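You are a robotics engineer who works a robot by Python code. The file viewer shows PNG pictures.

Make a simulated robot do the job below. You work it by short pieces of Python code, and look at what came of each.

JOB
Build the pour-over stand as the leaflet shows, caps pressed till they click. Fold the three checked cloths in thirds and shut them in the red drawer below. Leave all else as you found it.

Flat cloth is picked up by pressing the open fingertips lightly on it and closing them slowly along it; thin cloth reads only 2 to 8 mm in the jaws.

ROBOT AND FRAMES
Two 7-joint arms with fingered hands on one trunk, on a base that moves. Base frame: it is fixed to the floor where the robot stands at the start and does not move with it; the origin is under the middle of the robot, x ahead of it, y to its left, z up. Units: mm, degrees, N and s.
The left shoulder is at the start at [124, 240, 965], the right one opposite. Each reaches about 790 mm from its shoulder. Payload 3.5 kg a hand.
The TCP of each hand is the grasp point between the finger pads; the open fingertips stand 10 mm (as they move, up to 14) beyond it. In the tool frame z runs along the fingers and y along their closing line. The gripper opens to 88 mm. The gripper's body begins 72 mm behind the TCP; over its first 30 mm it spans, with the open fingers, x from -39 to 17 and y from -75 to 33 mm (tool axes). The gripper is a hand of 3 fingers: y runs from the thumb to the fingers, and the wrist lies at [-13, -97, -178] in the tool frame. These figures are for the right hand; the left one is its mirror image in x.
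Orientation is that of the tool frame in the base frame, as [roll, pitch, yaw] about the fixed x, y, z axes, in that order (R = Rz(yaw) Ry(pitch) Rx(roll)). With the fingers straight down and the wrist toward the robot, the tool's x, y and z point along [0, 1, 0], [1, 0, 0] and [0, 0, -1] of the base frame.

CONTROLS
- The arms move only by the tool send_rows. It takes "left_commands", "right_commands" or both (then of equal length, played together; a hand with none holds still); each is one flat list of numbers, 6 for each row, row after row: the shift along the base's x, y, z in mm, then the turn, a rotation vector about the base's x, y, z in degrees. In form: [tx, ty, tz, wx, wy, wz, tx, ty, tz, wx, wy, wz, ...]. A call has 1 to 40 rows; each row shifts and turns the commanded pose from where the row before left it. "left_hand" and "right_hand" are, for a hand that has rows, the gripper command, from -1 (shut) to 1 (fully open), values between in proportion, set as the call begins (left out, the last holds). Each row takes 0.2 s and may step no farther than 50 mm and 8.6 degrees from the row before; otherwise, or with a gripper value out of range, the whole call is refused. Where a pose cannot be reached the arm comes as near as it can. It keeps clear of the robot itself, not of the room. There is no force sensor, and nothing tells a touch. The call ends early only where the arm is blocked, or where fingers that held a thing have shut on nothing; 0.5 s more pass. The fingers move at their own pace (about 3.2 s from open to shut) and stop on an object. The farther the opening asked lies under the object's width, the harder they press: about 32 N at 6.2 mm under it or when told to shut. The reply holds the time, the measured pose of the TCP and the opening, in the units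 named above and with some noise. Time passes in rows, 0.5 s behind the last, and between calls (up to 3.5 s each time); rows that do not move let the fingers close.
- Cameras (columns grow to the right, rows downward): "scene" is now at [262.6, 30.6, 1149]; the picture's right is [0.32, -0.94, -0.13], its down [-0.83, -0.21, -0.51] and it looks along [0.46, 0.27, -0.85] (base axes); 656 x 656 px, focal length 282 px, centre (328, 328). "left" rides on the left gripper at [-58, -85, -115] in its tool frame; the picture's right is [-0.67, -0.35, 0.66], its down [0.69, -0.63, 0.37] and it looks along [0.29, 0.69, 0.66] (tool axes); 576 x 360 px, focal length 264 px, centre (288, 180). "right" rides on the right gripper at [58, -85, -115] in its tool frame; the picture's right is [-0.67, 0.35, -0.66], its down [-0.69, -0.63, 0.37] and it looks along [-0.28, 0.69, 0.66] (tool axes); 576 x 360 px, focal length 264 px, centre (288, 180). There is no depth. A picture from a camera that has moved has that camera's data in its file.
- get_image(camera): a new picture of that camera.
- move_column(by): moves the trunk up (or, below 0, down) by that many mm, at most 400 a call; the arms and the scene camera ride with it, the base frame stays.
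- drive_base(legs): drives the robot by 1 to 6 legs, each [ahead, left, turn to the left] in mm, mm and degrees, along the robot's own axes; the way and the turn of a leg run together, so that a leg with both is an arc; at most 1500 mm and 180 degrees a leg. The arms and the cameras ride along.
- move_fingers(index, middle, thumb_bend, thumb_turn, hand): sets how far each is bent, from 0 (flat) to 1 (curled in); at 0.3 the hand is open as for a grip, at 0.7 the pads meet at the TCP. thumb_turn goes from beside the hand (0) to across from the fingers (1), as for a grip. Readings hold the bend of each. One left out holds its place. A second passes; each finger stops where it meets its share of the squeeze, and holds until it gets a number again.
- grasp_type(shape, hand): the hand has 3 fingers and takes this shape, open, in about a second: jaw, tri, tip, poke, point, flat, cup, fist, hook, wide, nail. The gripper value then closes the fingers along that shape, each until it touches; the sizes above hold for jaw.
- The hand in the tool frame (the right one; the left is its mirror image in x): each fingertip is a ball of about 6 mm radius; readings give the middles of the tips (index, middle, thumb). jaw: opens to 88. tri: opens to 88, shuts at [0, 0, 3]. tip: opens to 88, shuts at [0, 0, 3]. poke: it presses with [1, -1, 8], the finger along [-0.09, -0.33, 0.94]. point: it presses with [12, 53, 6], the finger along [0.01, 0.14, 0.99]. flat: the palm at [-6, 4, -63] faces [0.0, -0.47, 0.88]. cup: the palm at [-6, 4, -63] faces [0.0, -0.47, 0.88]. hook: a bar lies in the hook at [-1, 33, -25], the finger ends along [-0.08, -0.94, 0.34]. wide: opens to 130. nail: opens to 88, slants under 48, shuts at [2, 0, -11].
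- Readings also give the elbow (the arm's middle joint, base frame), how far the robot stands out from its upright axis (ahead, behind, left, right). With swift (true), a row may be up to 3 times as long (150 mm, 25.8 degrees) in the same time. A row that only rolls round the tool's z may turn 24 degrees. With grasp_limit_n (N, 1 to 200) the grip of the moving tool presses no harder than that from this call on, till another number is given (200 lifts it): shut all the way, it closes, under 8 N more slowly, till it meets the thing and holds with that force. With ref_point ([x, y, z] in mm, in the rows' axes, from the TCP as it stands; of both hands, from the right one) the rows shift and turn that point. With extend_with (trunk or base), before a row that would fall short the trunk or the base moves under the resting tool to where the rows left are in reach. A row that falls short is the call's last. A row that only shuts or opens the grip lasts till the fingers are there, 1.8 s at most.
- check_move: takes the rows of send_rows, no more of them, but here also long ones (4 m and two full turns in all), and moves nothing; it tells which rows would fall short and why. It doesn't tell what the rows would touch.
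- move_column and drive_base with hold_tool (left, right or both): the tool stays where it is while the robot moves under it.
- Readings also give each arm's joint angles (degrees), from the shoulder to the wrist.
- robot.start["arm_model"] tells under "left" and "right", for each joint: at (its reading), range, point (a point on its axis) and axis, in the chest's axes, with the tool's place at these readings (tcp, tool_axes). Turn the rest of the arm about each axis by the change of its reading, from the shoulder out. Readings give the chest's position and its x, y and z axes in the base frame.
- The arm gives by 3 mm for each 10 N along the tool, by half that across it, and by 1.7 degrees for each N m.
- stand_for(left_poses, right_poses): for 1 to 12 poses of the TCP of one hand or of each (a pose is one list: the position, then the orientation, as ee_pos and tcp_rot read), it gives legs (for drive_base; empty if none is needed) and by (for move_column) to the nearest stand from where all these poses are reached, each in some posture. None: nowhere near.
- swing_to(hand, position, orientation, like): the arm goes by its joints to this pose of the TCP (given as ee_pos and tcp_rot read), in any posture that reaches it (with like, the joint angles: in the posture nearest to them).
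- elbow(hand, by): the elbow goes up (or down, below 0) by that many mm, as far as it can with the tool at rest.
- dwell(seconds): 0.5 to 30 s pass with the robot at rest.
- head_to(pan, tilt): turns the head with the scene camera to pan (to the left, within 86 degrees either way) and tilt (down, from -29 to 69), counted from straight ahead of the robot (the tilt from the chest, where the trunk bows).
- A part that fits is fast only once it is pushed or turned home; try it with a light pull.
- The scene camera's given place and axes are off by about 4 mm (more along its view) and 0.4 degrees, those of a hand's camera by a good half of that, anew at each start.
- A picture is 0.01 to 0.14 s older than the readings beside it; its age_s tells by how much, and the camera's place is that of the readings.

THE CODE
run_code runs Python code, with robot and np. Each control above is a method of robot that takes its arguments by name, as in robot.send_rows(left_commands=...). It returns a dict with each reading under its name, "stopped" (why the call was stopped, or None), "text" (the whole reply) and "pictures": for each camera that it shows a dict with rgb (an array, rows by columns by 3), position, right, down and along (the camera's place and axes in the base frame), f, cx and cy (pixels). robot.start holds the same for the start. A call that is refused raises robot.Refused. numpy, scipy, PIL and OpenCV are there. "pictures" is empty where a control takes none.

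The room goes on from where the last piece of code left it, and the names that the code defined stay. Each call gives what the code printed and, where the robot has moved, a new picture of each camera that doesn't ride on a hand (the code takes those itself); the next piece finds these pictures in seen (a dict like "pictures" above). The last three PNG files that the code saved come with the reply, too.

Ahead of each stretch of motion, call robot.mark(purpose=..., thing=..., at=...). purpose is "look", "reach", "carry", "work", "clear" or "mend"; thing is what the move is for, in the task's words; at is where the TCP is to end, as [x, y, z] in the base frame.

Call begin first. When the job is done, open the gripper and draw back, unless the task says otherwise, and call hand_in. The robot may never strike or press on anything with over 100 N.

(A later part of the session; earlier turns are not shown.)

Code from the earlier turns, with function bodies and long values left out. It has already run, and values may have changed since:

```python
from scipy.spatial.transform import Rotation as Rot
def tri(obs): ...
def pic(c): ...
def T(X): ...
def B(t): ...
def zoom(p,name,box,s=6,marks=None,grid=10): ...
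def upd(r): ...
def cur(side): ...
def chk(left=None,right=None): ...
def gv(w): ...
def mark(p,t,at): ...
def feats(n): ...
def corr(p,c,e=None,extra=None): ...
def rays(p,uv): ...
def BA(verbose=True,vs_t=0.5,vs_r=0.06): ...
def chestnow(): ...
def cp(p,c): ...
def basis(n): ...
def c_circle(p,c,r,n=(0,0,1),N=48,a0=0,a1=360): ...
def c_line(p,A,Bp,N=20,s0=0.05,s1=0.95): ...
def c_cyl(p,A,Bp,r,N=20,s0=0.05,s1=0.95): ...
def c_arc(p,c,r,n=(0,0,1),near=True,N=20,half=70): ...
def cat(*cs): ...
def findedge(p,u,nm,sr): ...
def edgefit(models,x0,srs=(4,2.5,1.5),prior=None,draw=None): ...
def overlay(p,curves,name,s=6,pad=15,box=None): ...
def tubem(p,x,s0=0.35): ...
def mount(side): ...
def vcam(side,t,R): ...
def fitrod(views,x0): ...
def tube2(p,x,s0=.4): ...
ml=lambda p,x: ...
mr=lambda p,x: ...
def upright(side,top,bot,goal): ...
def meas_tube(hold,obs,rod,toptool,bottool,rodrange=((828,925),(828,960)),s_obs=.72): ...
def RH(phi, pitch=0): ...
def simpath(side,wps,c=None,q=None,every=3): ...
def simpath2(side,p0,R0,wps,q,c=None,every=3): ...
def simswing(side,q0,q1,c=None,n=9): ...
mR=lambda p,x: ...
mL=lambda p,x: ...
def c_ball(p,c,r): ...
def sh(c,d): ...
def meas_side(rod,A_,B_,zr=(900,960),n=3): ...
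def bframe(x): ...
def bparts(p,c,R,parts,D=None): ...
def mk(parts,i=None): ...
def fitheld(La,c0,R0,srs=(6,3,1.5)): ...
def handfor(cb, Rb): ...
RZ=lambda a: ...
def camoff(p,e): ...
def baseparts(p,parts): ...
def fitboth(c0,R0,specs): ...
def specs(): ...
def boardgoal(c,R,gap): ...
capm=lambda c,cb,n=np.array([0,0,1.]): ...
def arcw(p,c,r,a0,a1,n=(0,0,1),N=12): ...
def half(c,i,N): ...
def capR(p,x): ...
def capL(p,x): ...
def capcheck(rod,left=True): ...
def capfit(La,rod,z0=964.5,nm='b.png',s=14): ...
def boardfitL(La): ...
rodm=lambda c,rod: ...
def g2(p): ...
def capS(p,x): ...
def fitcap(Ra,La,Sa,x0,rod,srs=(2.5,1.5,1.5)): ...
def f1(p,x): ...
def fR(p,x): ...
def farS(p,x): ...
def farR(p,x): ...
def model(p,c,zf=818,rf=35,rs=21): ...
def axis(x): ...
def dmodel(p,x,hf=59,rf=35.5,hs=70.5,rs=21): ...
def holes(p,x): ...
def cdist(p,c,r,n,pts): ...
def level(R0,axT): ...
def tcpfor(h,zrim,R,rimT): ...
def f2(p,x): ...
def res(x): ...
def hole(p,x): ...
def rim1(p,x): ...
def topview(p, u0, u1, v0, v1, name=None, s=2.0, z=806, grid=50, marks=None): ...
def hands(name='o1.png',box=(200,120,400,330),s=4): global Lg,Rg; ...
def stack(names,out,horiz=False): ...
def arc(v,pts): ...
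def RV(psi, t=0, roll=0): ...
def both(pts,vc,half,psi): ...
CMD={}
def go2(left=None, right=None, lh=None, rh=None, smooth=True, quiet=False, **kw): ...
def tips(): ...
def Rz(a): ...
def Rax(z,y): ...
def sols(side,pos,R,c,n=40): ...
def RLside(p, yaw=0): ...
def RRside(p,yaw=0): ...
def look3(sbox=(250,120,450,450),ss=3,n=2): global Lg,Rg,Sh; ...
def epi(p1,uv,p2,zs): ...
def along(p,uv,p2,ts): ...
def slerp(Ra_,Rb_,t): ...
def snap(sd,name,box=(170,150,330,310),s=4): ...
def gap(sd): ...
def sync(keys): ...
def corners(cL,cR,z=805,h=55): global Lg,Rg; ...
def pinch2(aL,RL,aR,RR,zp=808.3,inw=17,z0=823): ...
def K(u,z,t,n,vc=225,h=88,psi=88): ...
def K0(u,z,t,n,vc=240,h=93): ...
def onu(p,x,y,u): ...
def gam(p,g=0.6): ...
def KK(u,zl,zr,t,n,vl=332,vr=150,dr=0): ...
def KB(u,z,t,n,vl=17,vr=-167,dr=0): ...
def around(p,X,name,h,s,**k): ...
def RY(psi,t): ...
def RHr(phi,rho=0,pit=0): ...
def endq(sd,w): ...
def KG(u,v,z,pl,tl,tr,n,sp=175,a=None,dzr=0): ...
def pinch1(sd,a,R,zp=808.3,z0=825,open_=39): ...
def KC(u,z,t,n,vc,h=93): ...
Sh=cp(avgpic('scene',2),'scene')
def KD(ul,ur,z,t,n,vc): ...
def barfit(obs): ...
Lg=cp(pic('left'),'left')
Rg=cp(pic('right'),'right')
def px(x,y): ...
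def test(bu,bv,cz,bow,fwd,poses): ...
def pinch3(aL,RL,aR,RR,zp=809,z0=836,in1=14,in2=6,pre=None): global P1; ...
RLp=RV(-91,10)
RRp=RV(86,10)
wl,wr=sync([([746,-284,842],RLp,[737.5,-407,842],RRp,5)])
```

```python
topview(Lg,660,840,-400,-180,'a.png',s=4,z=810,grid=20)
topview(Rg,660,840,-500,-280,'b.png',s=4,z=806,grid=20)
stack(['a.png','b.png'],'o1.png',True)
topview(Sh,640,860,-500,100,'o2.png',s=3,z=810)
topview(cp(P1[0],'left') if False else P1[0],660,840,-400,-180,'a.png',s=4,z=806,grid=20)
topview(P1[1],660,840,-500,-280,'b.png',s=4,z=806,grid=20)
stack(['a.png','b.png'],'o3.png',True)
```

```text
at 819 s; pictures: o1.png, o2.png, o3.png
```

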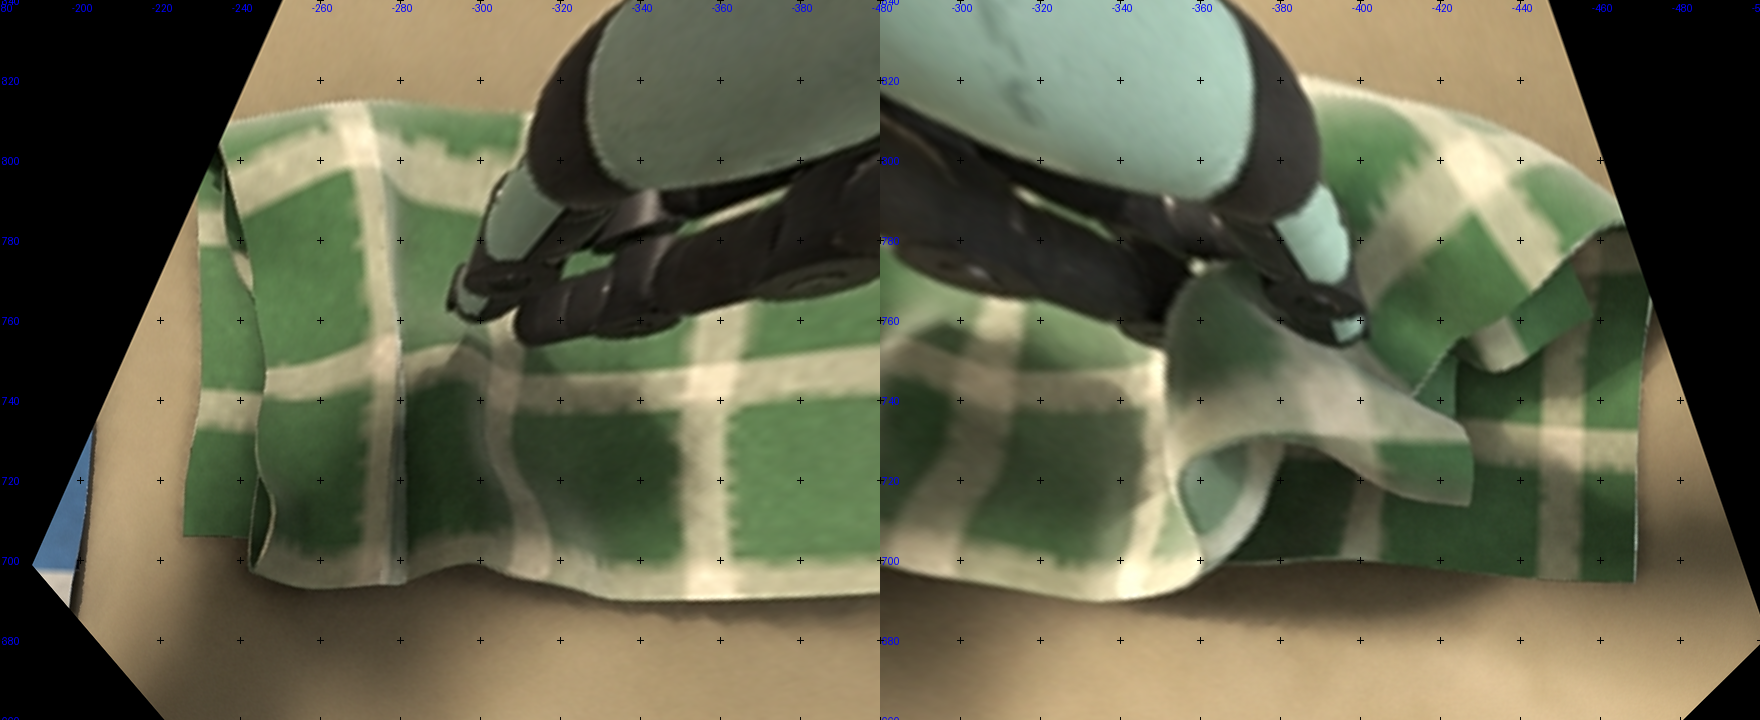

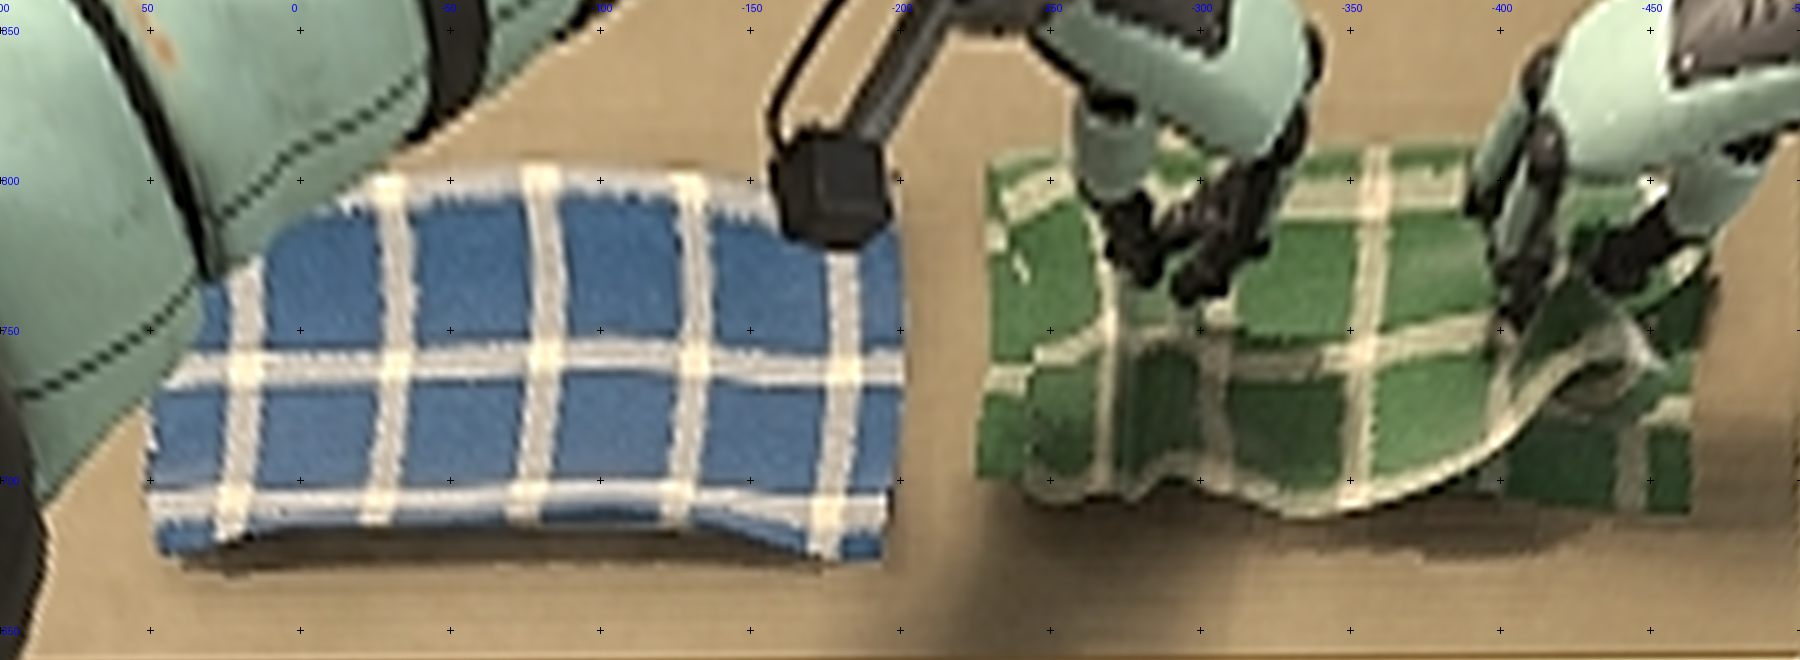

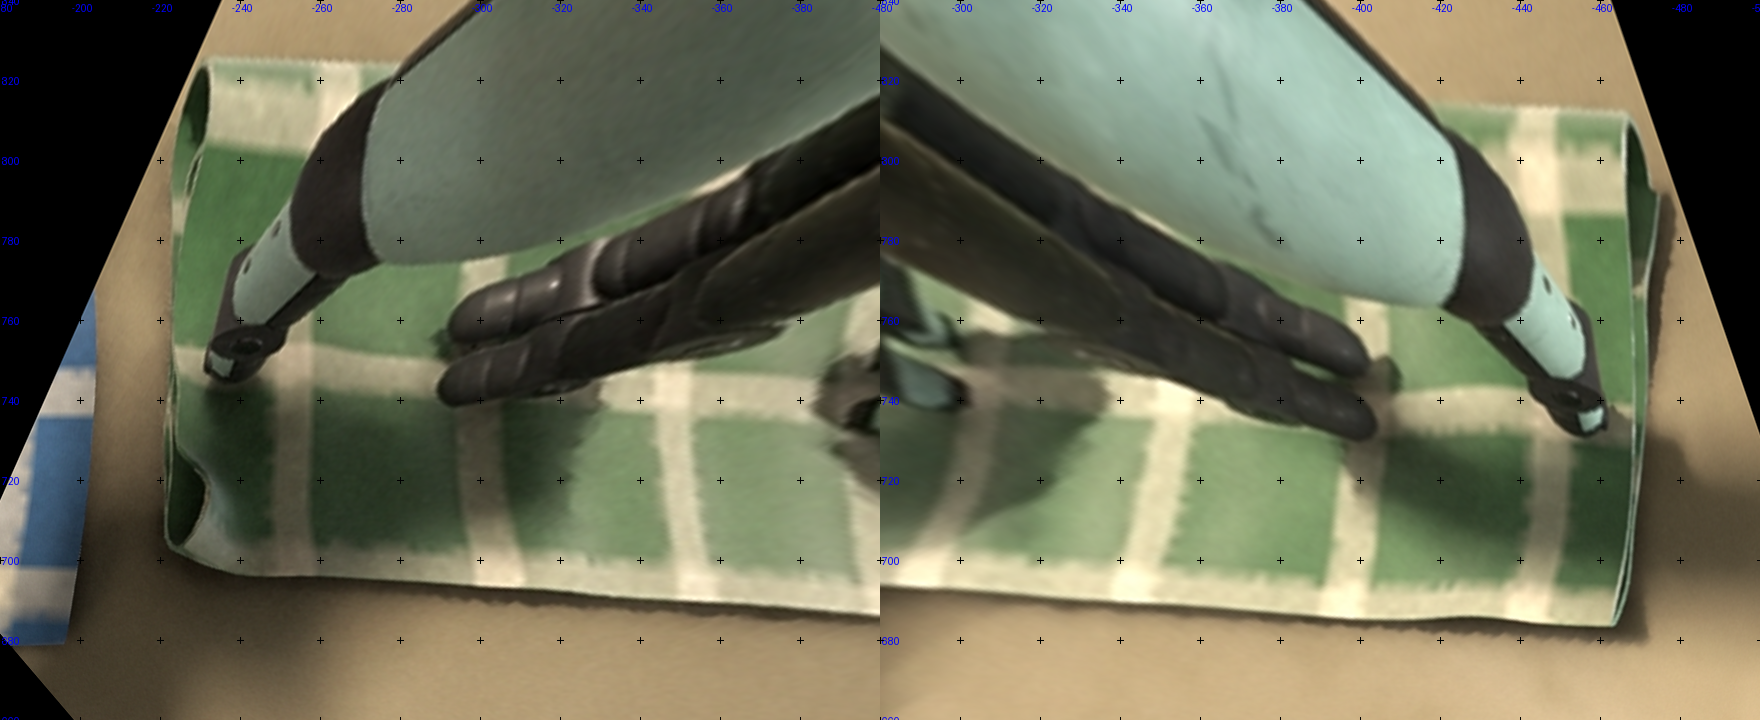

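```python
mark('mend','green checked cloth',B([758,-238,812]))
CMD.clear()
wl,wr=sync([([744,-259,830],RLp,[745,-406,828],RRp,3),([744,-258,812],RLp,[749,-406,812.5],RRp,4)])
go2(wl,wr,quiet=True);print(T(cur('left')[0]),T(cur('right')[0]))
go2([(B([757,-238,812]),RLp,3.5)],[(B([749,-427,812.5]),RRp,3)],rh=gv(44),grasp_limit_n=12,smooth=False,quiet=True)
print(T(cur('left')[0]),T(cur('right')[0]),gap('right'))
mark('clear','green checked cloth',B([700,-250,870]))
R2=RV(-2.5,2)
wl,wr=sync([([757,-238,840],RLp,[749,-428,840],RRp,3),([725,-246,865],RV(-46,6),[715,-438,865],RV(42,6),6),([700,-252,865],R2,[691,-440,865],R2,6)])
t=chk(wl,wr)
look3(sbox=(280,300,480,430),ss=6)
```

```text
[ 744.3  -258.42  813.9 ] [ 748.58 -405.93  812.5 ]
[ 755.94 -239.26  814.4 ] [ 748.82 -426.93  812.6 ] 40.55
15 every row is in reach
left fingertips at the last pose, as now bent (base frame): [[744.0, -91.0, 860.0], [735.0, -77.0, 861.0], [739.0, -85.0, 862.0]]
right fingertips at the last pose, as now bent (base frame): [[793.0, -263.0, 863.0], [793.0, -277.0, 862.0], [754.0, -274.0, 862.0]]
at 826 s; pictures: scene, o1.png, o2.png
```

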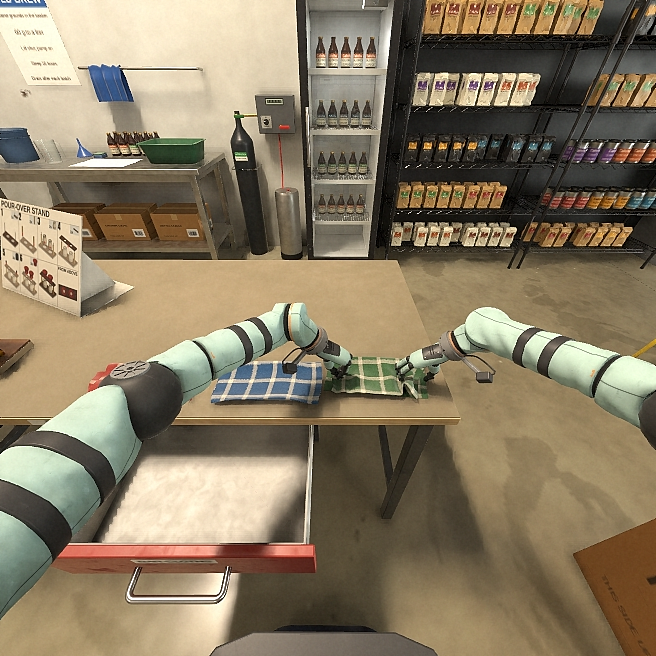

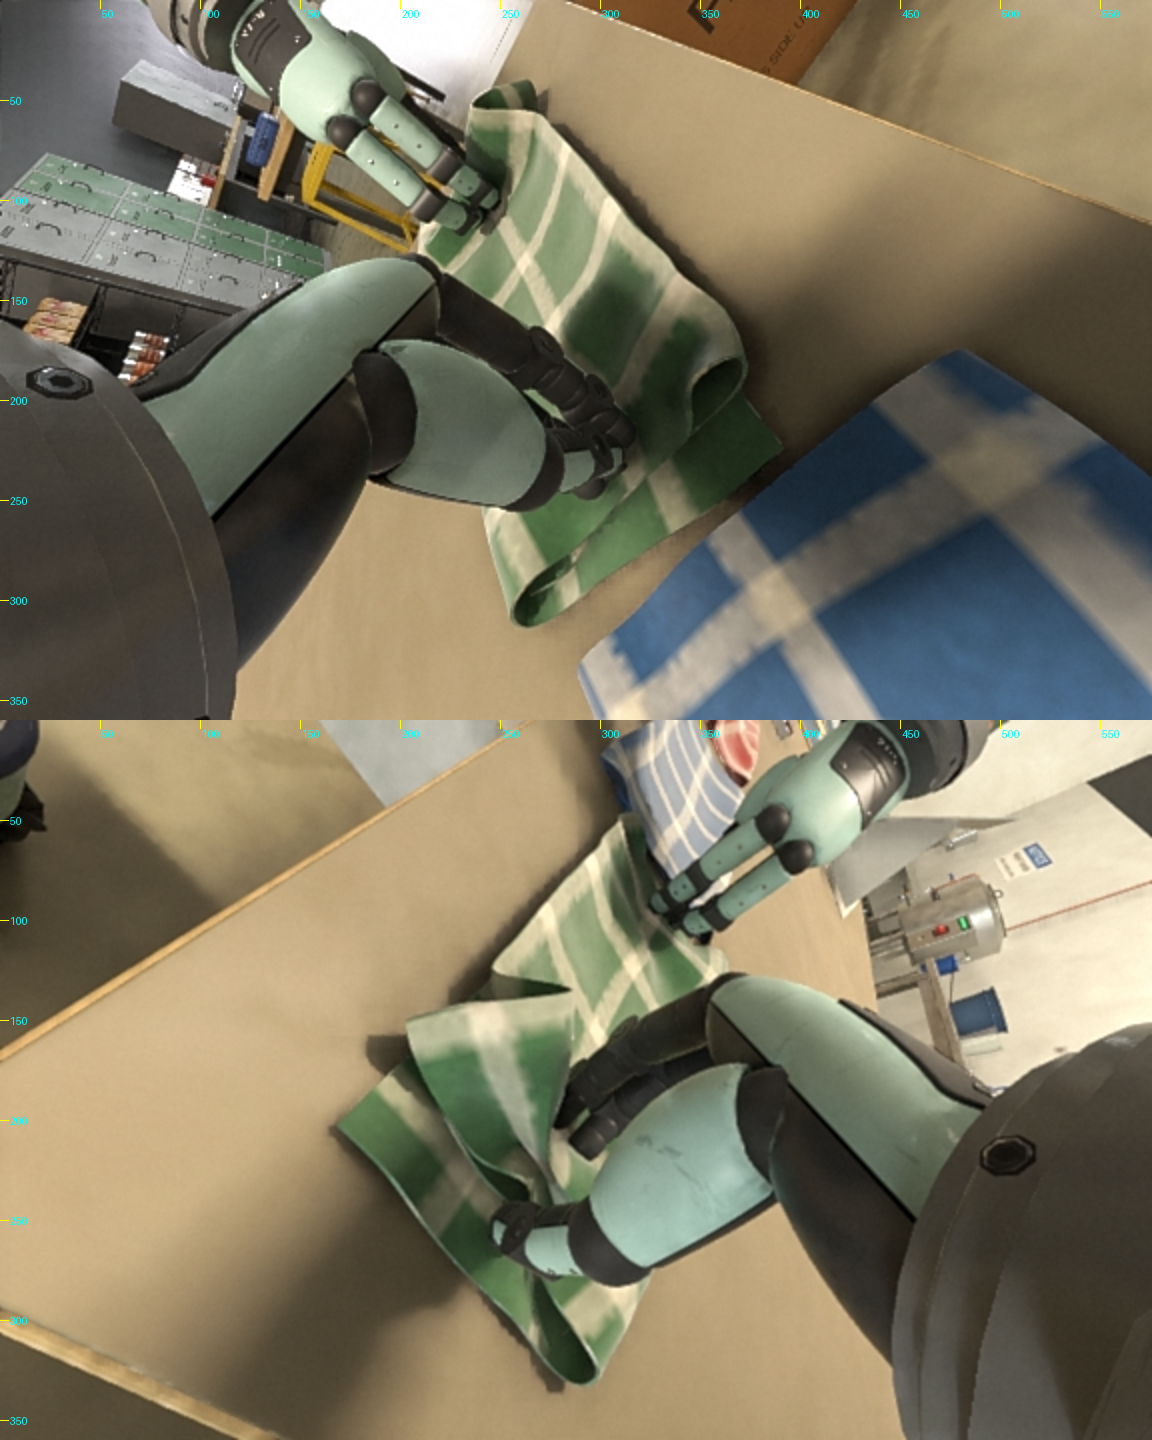

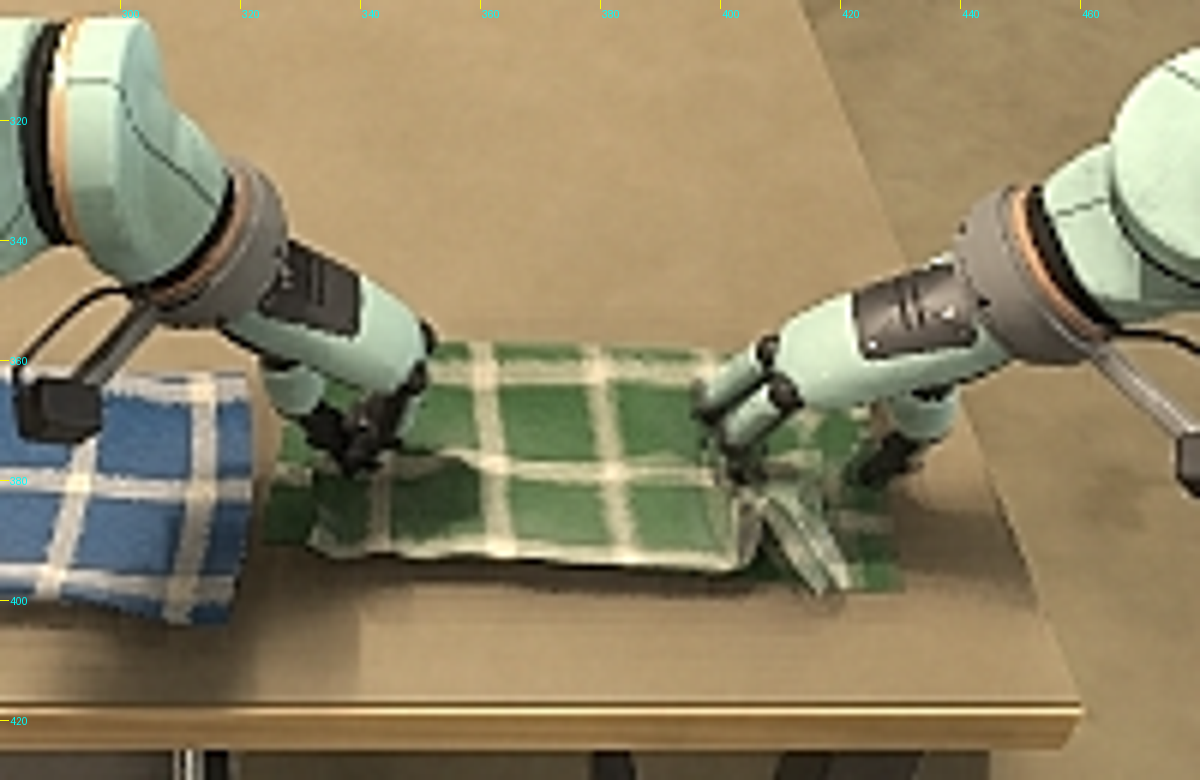

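```python
topview(Lg,660,840,-400,-180,'a.png',s=4,z=807,grid=20)
topview(Rg,660,840,-500,-280,'b.png',s=4,z=807,grid=20)
stack(['a.png','b.png'],'o1.png',True)
topview(Sh,640,860,-500,-160,'o2.png',s=4,z=810,grid=20)
zoom(Rg,'o3.png',(150,110,350,350),5,grid=20)
```

```text
at 826 s; pictures: o1.png, o2.png, o3.png
```

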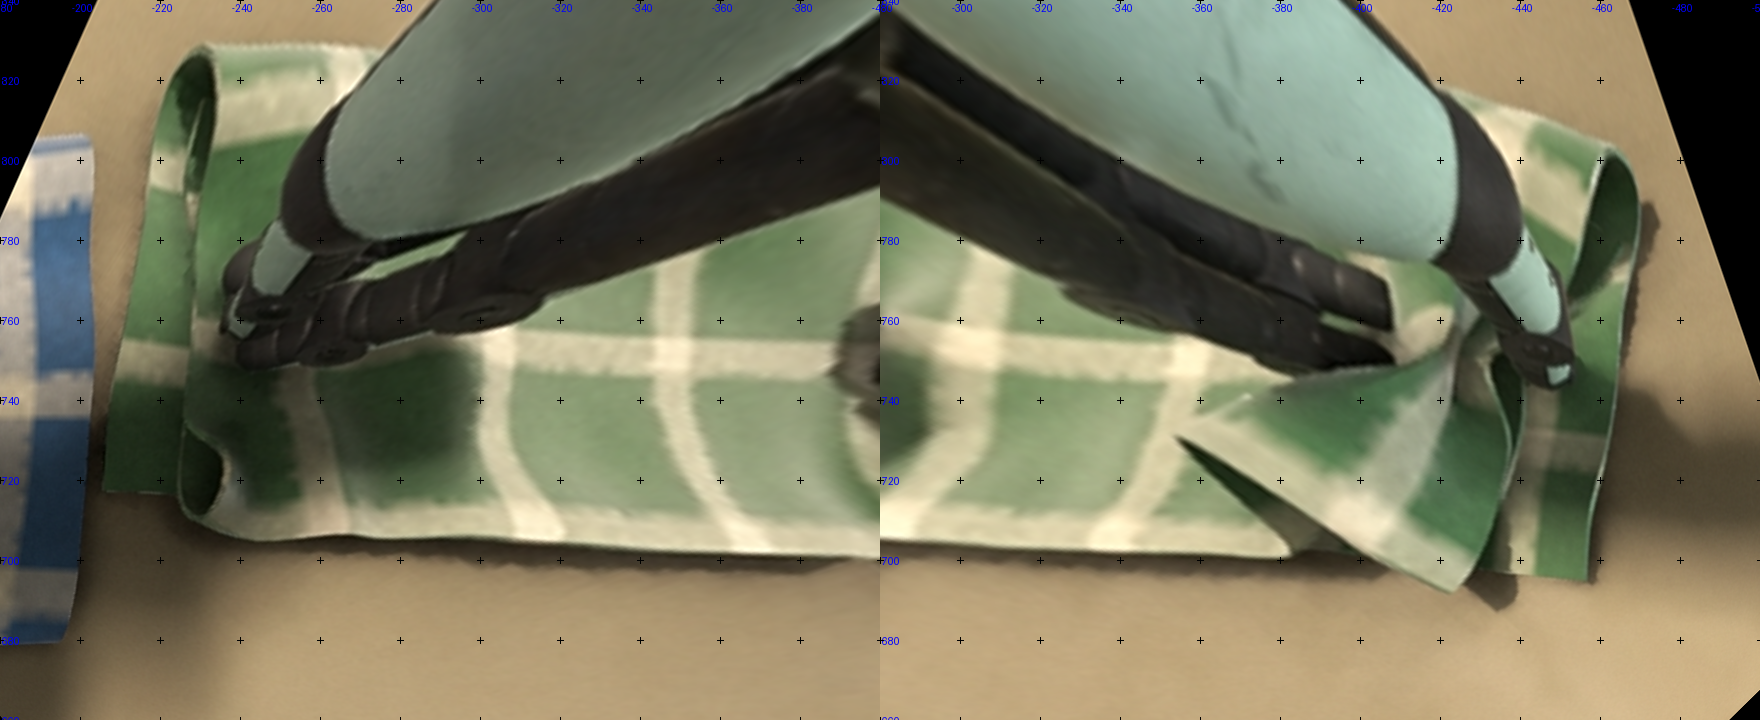

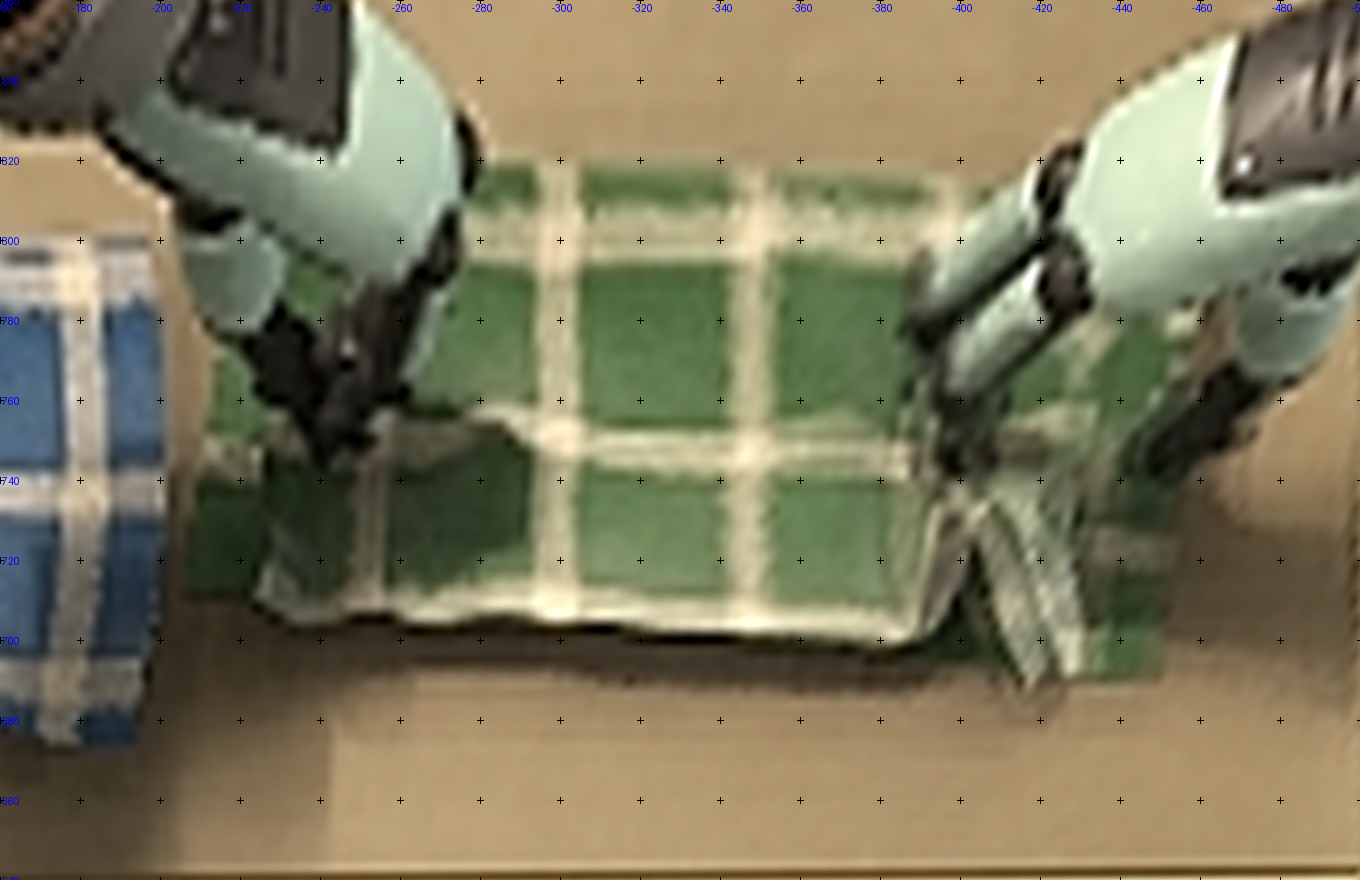

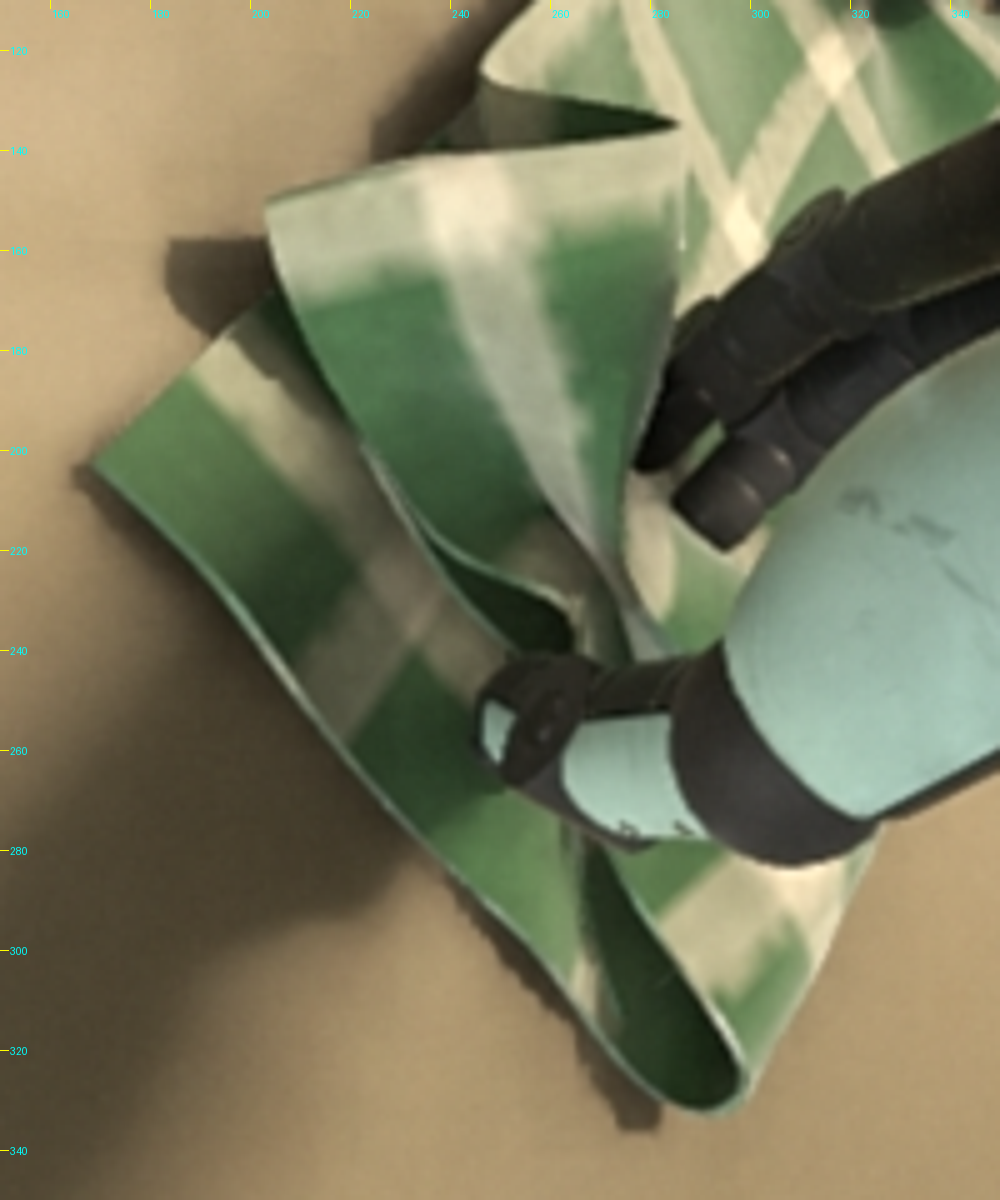

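```python
mark('mend','green checked cloth',B([728,-440,850]))
go2(right=[(B([750,-431,835]),RRp,10),(B([732,-440,852]),RRp,12)],rh=gv(20),grasp_limit_n=12)
look3(sbox=(280,300,480,430),ss=6)
topview(Rg,660,840,-500,-280,'o3.png',s=4,z=807,grid=20)
```

```text
left T [ 756.69 -238.72  814.3 ] rpy [180.  -10.   12.2] grip 0.0 q [ 82.  18. -73.  40. -85.  59.  94.] elbow [ 500.    9. 1063.]
right T [ 732.05 -439.87  852.2 ] rpy [ 179.1   10.2 -171.1] grip 20.7 q [ 74.  59. -75.  71. 140. -59. -63.] elbow [ 445. -639. 1107.]
t 827.9 base [ 132.45 -215.73] 13.4 chest [198.7, -176.4, 1140.1]
at 831 s; pictures: scene, o1.png, o2.png, o3.png
```

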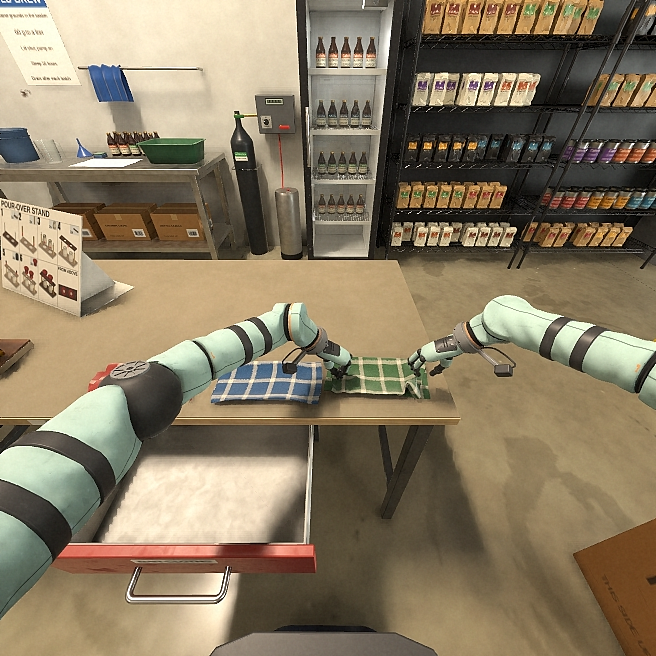

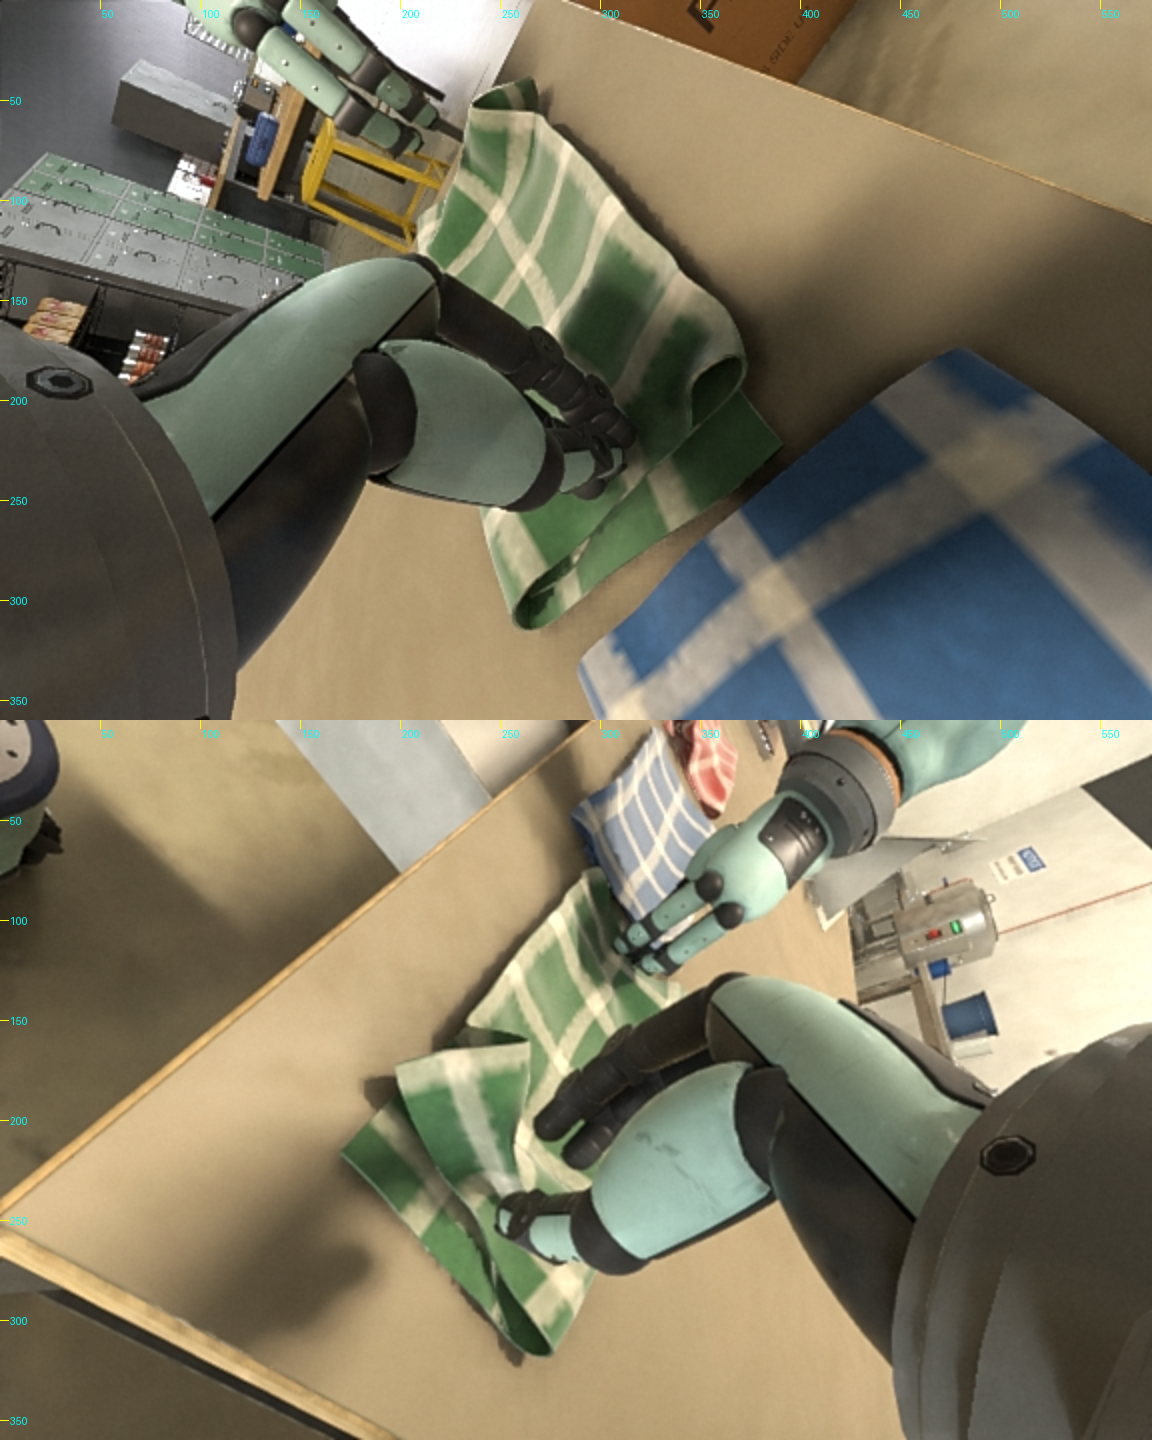

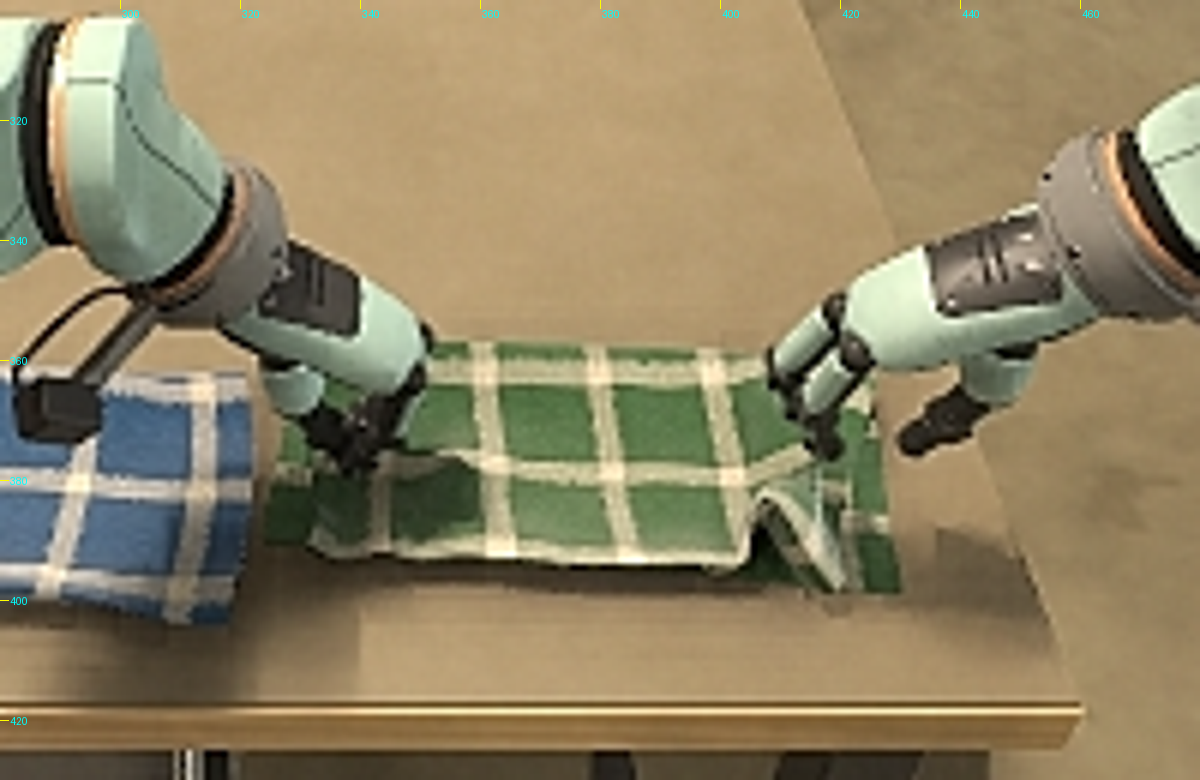

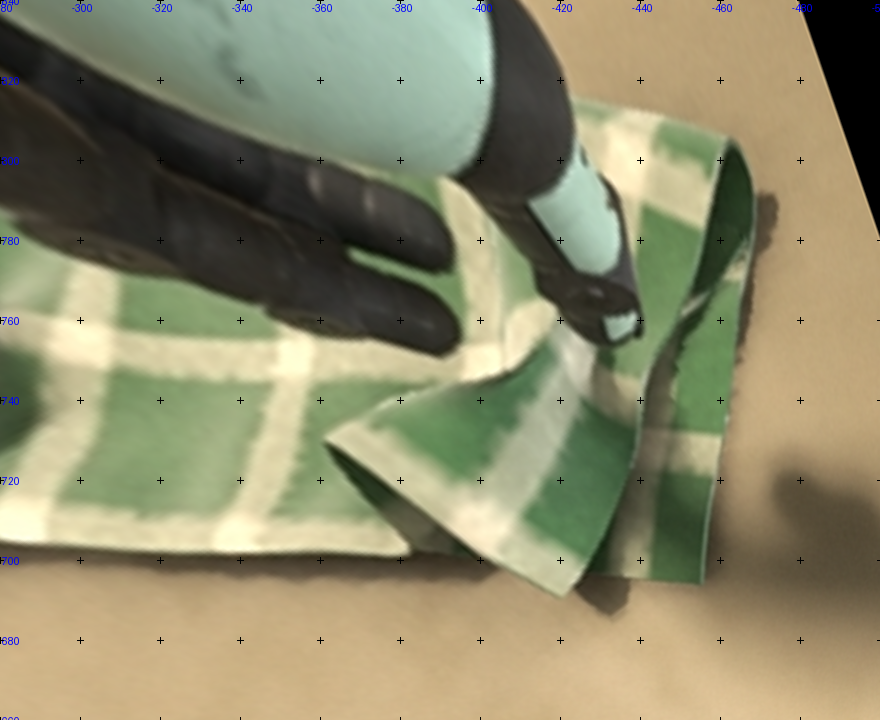

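```python
print(tri([(Sh,407,381.2),(Rg,264.5,161)]))
print(tri([(Sh,420,398.7),(Rg,198.5,174)]))
def tipsT(pT,R,op):
    out=[]
    for x,y,z in((5,op/2+6,3.6),(-9,op/2+6,3.6),(0,-op/2-6,3.8)):
        out.append(T(B(pT)+R@np.array([x,y,z])).round(1))
    return out
def Rroll(R,a): return R@Rot.from_euler('x',a,degrees=True).as_matrix()
for a in(-6,6): print(a,tipsT([712,-395,815],Rroll(RRp,a),40))
```

```text
(array([ 785.41, -223.68,  839.34]), [[0.1, 0.6], [1.9, 0.6]])
(array([ 767.58, -257.26,  811.95]), [[-0.2, -0.4], [-1.4, -0.3]])
-6 [array([ 709. , -368.5,  813.6]), array([ 722.8, -369.5,  816. ]), array([ 711.4, -420.4,  808.3])]
6 [array([ 709.9, -369.2,  808.2]), array([ 723.7, -370.2,  810.7]), array([ 710.4, -421.2,  813.6])]
at 831 s; pictures: none, as the robot has not moved
```

```python
Rs_=Rroll(RRp,-8)
off=T(B([0,0,0])+Rs_@np.array([0,-26,3.8]));print(off)
th=lambda u,v,z:B(np.array([u,v,z])-off)
mark('mend','green checked cloth',th(722,-455,807.5))
go2(right=[(th(713,-417,850),Rs_,8),('wait',3)],rh=gv(40),quiet=True,grasp_limit_n=12)
print(gap('right'))
go2(right=[(th(713,-419,826),Rs_,8),(th(716,-430,807.3),Rs_,5),(th(722,-455,807.3),Rs_,5)],quiet=True)
print(T(cur('right')[0]+cur('right')[1]@np.array([0,-26,3.8])))
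look3(sbox=(280,300,480,430),ss=6)
topview(Rg,660,840,-500,-280,'o3.png',s=4,z=807,grid=20)
```

```text
[ -0.45 -25.16  -7.57]
52.7
[ 721.96 -454.74  808.46]
at 840 s; pictures: scene, o1.png, o2.png, o3.png
```

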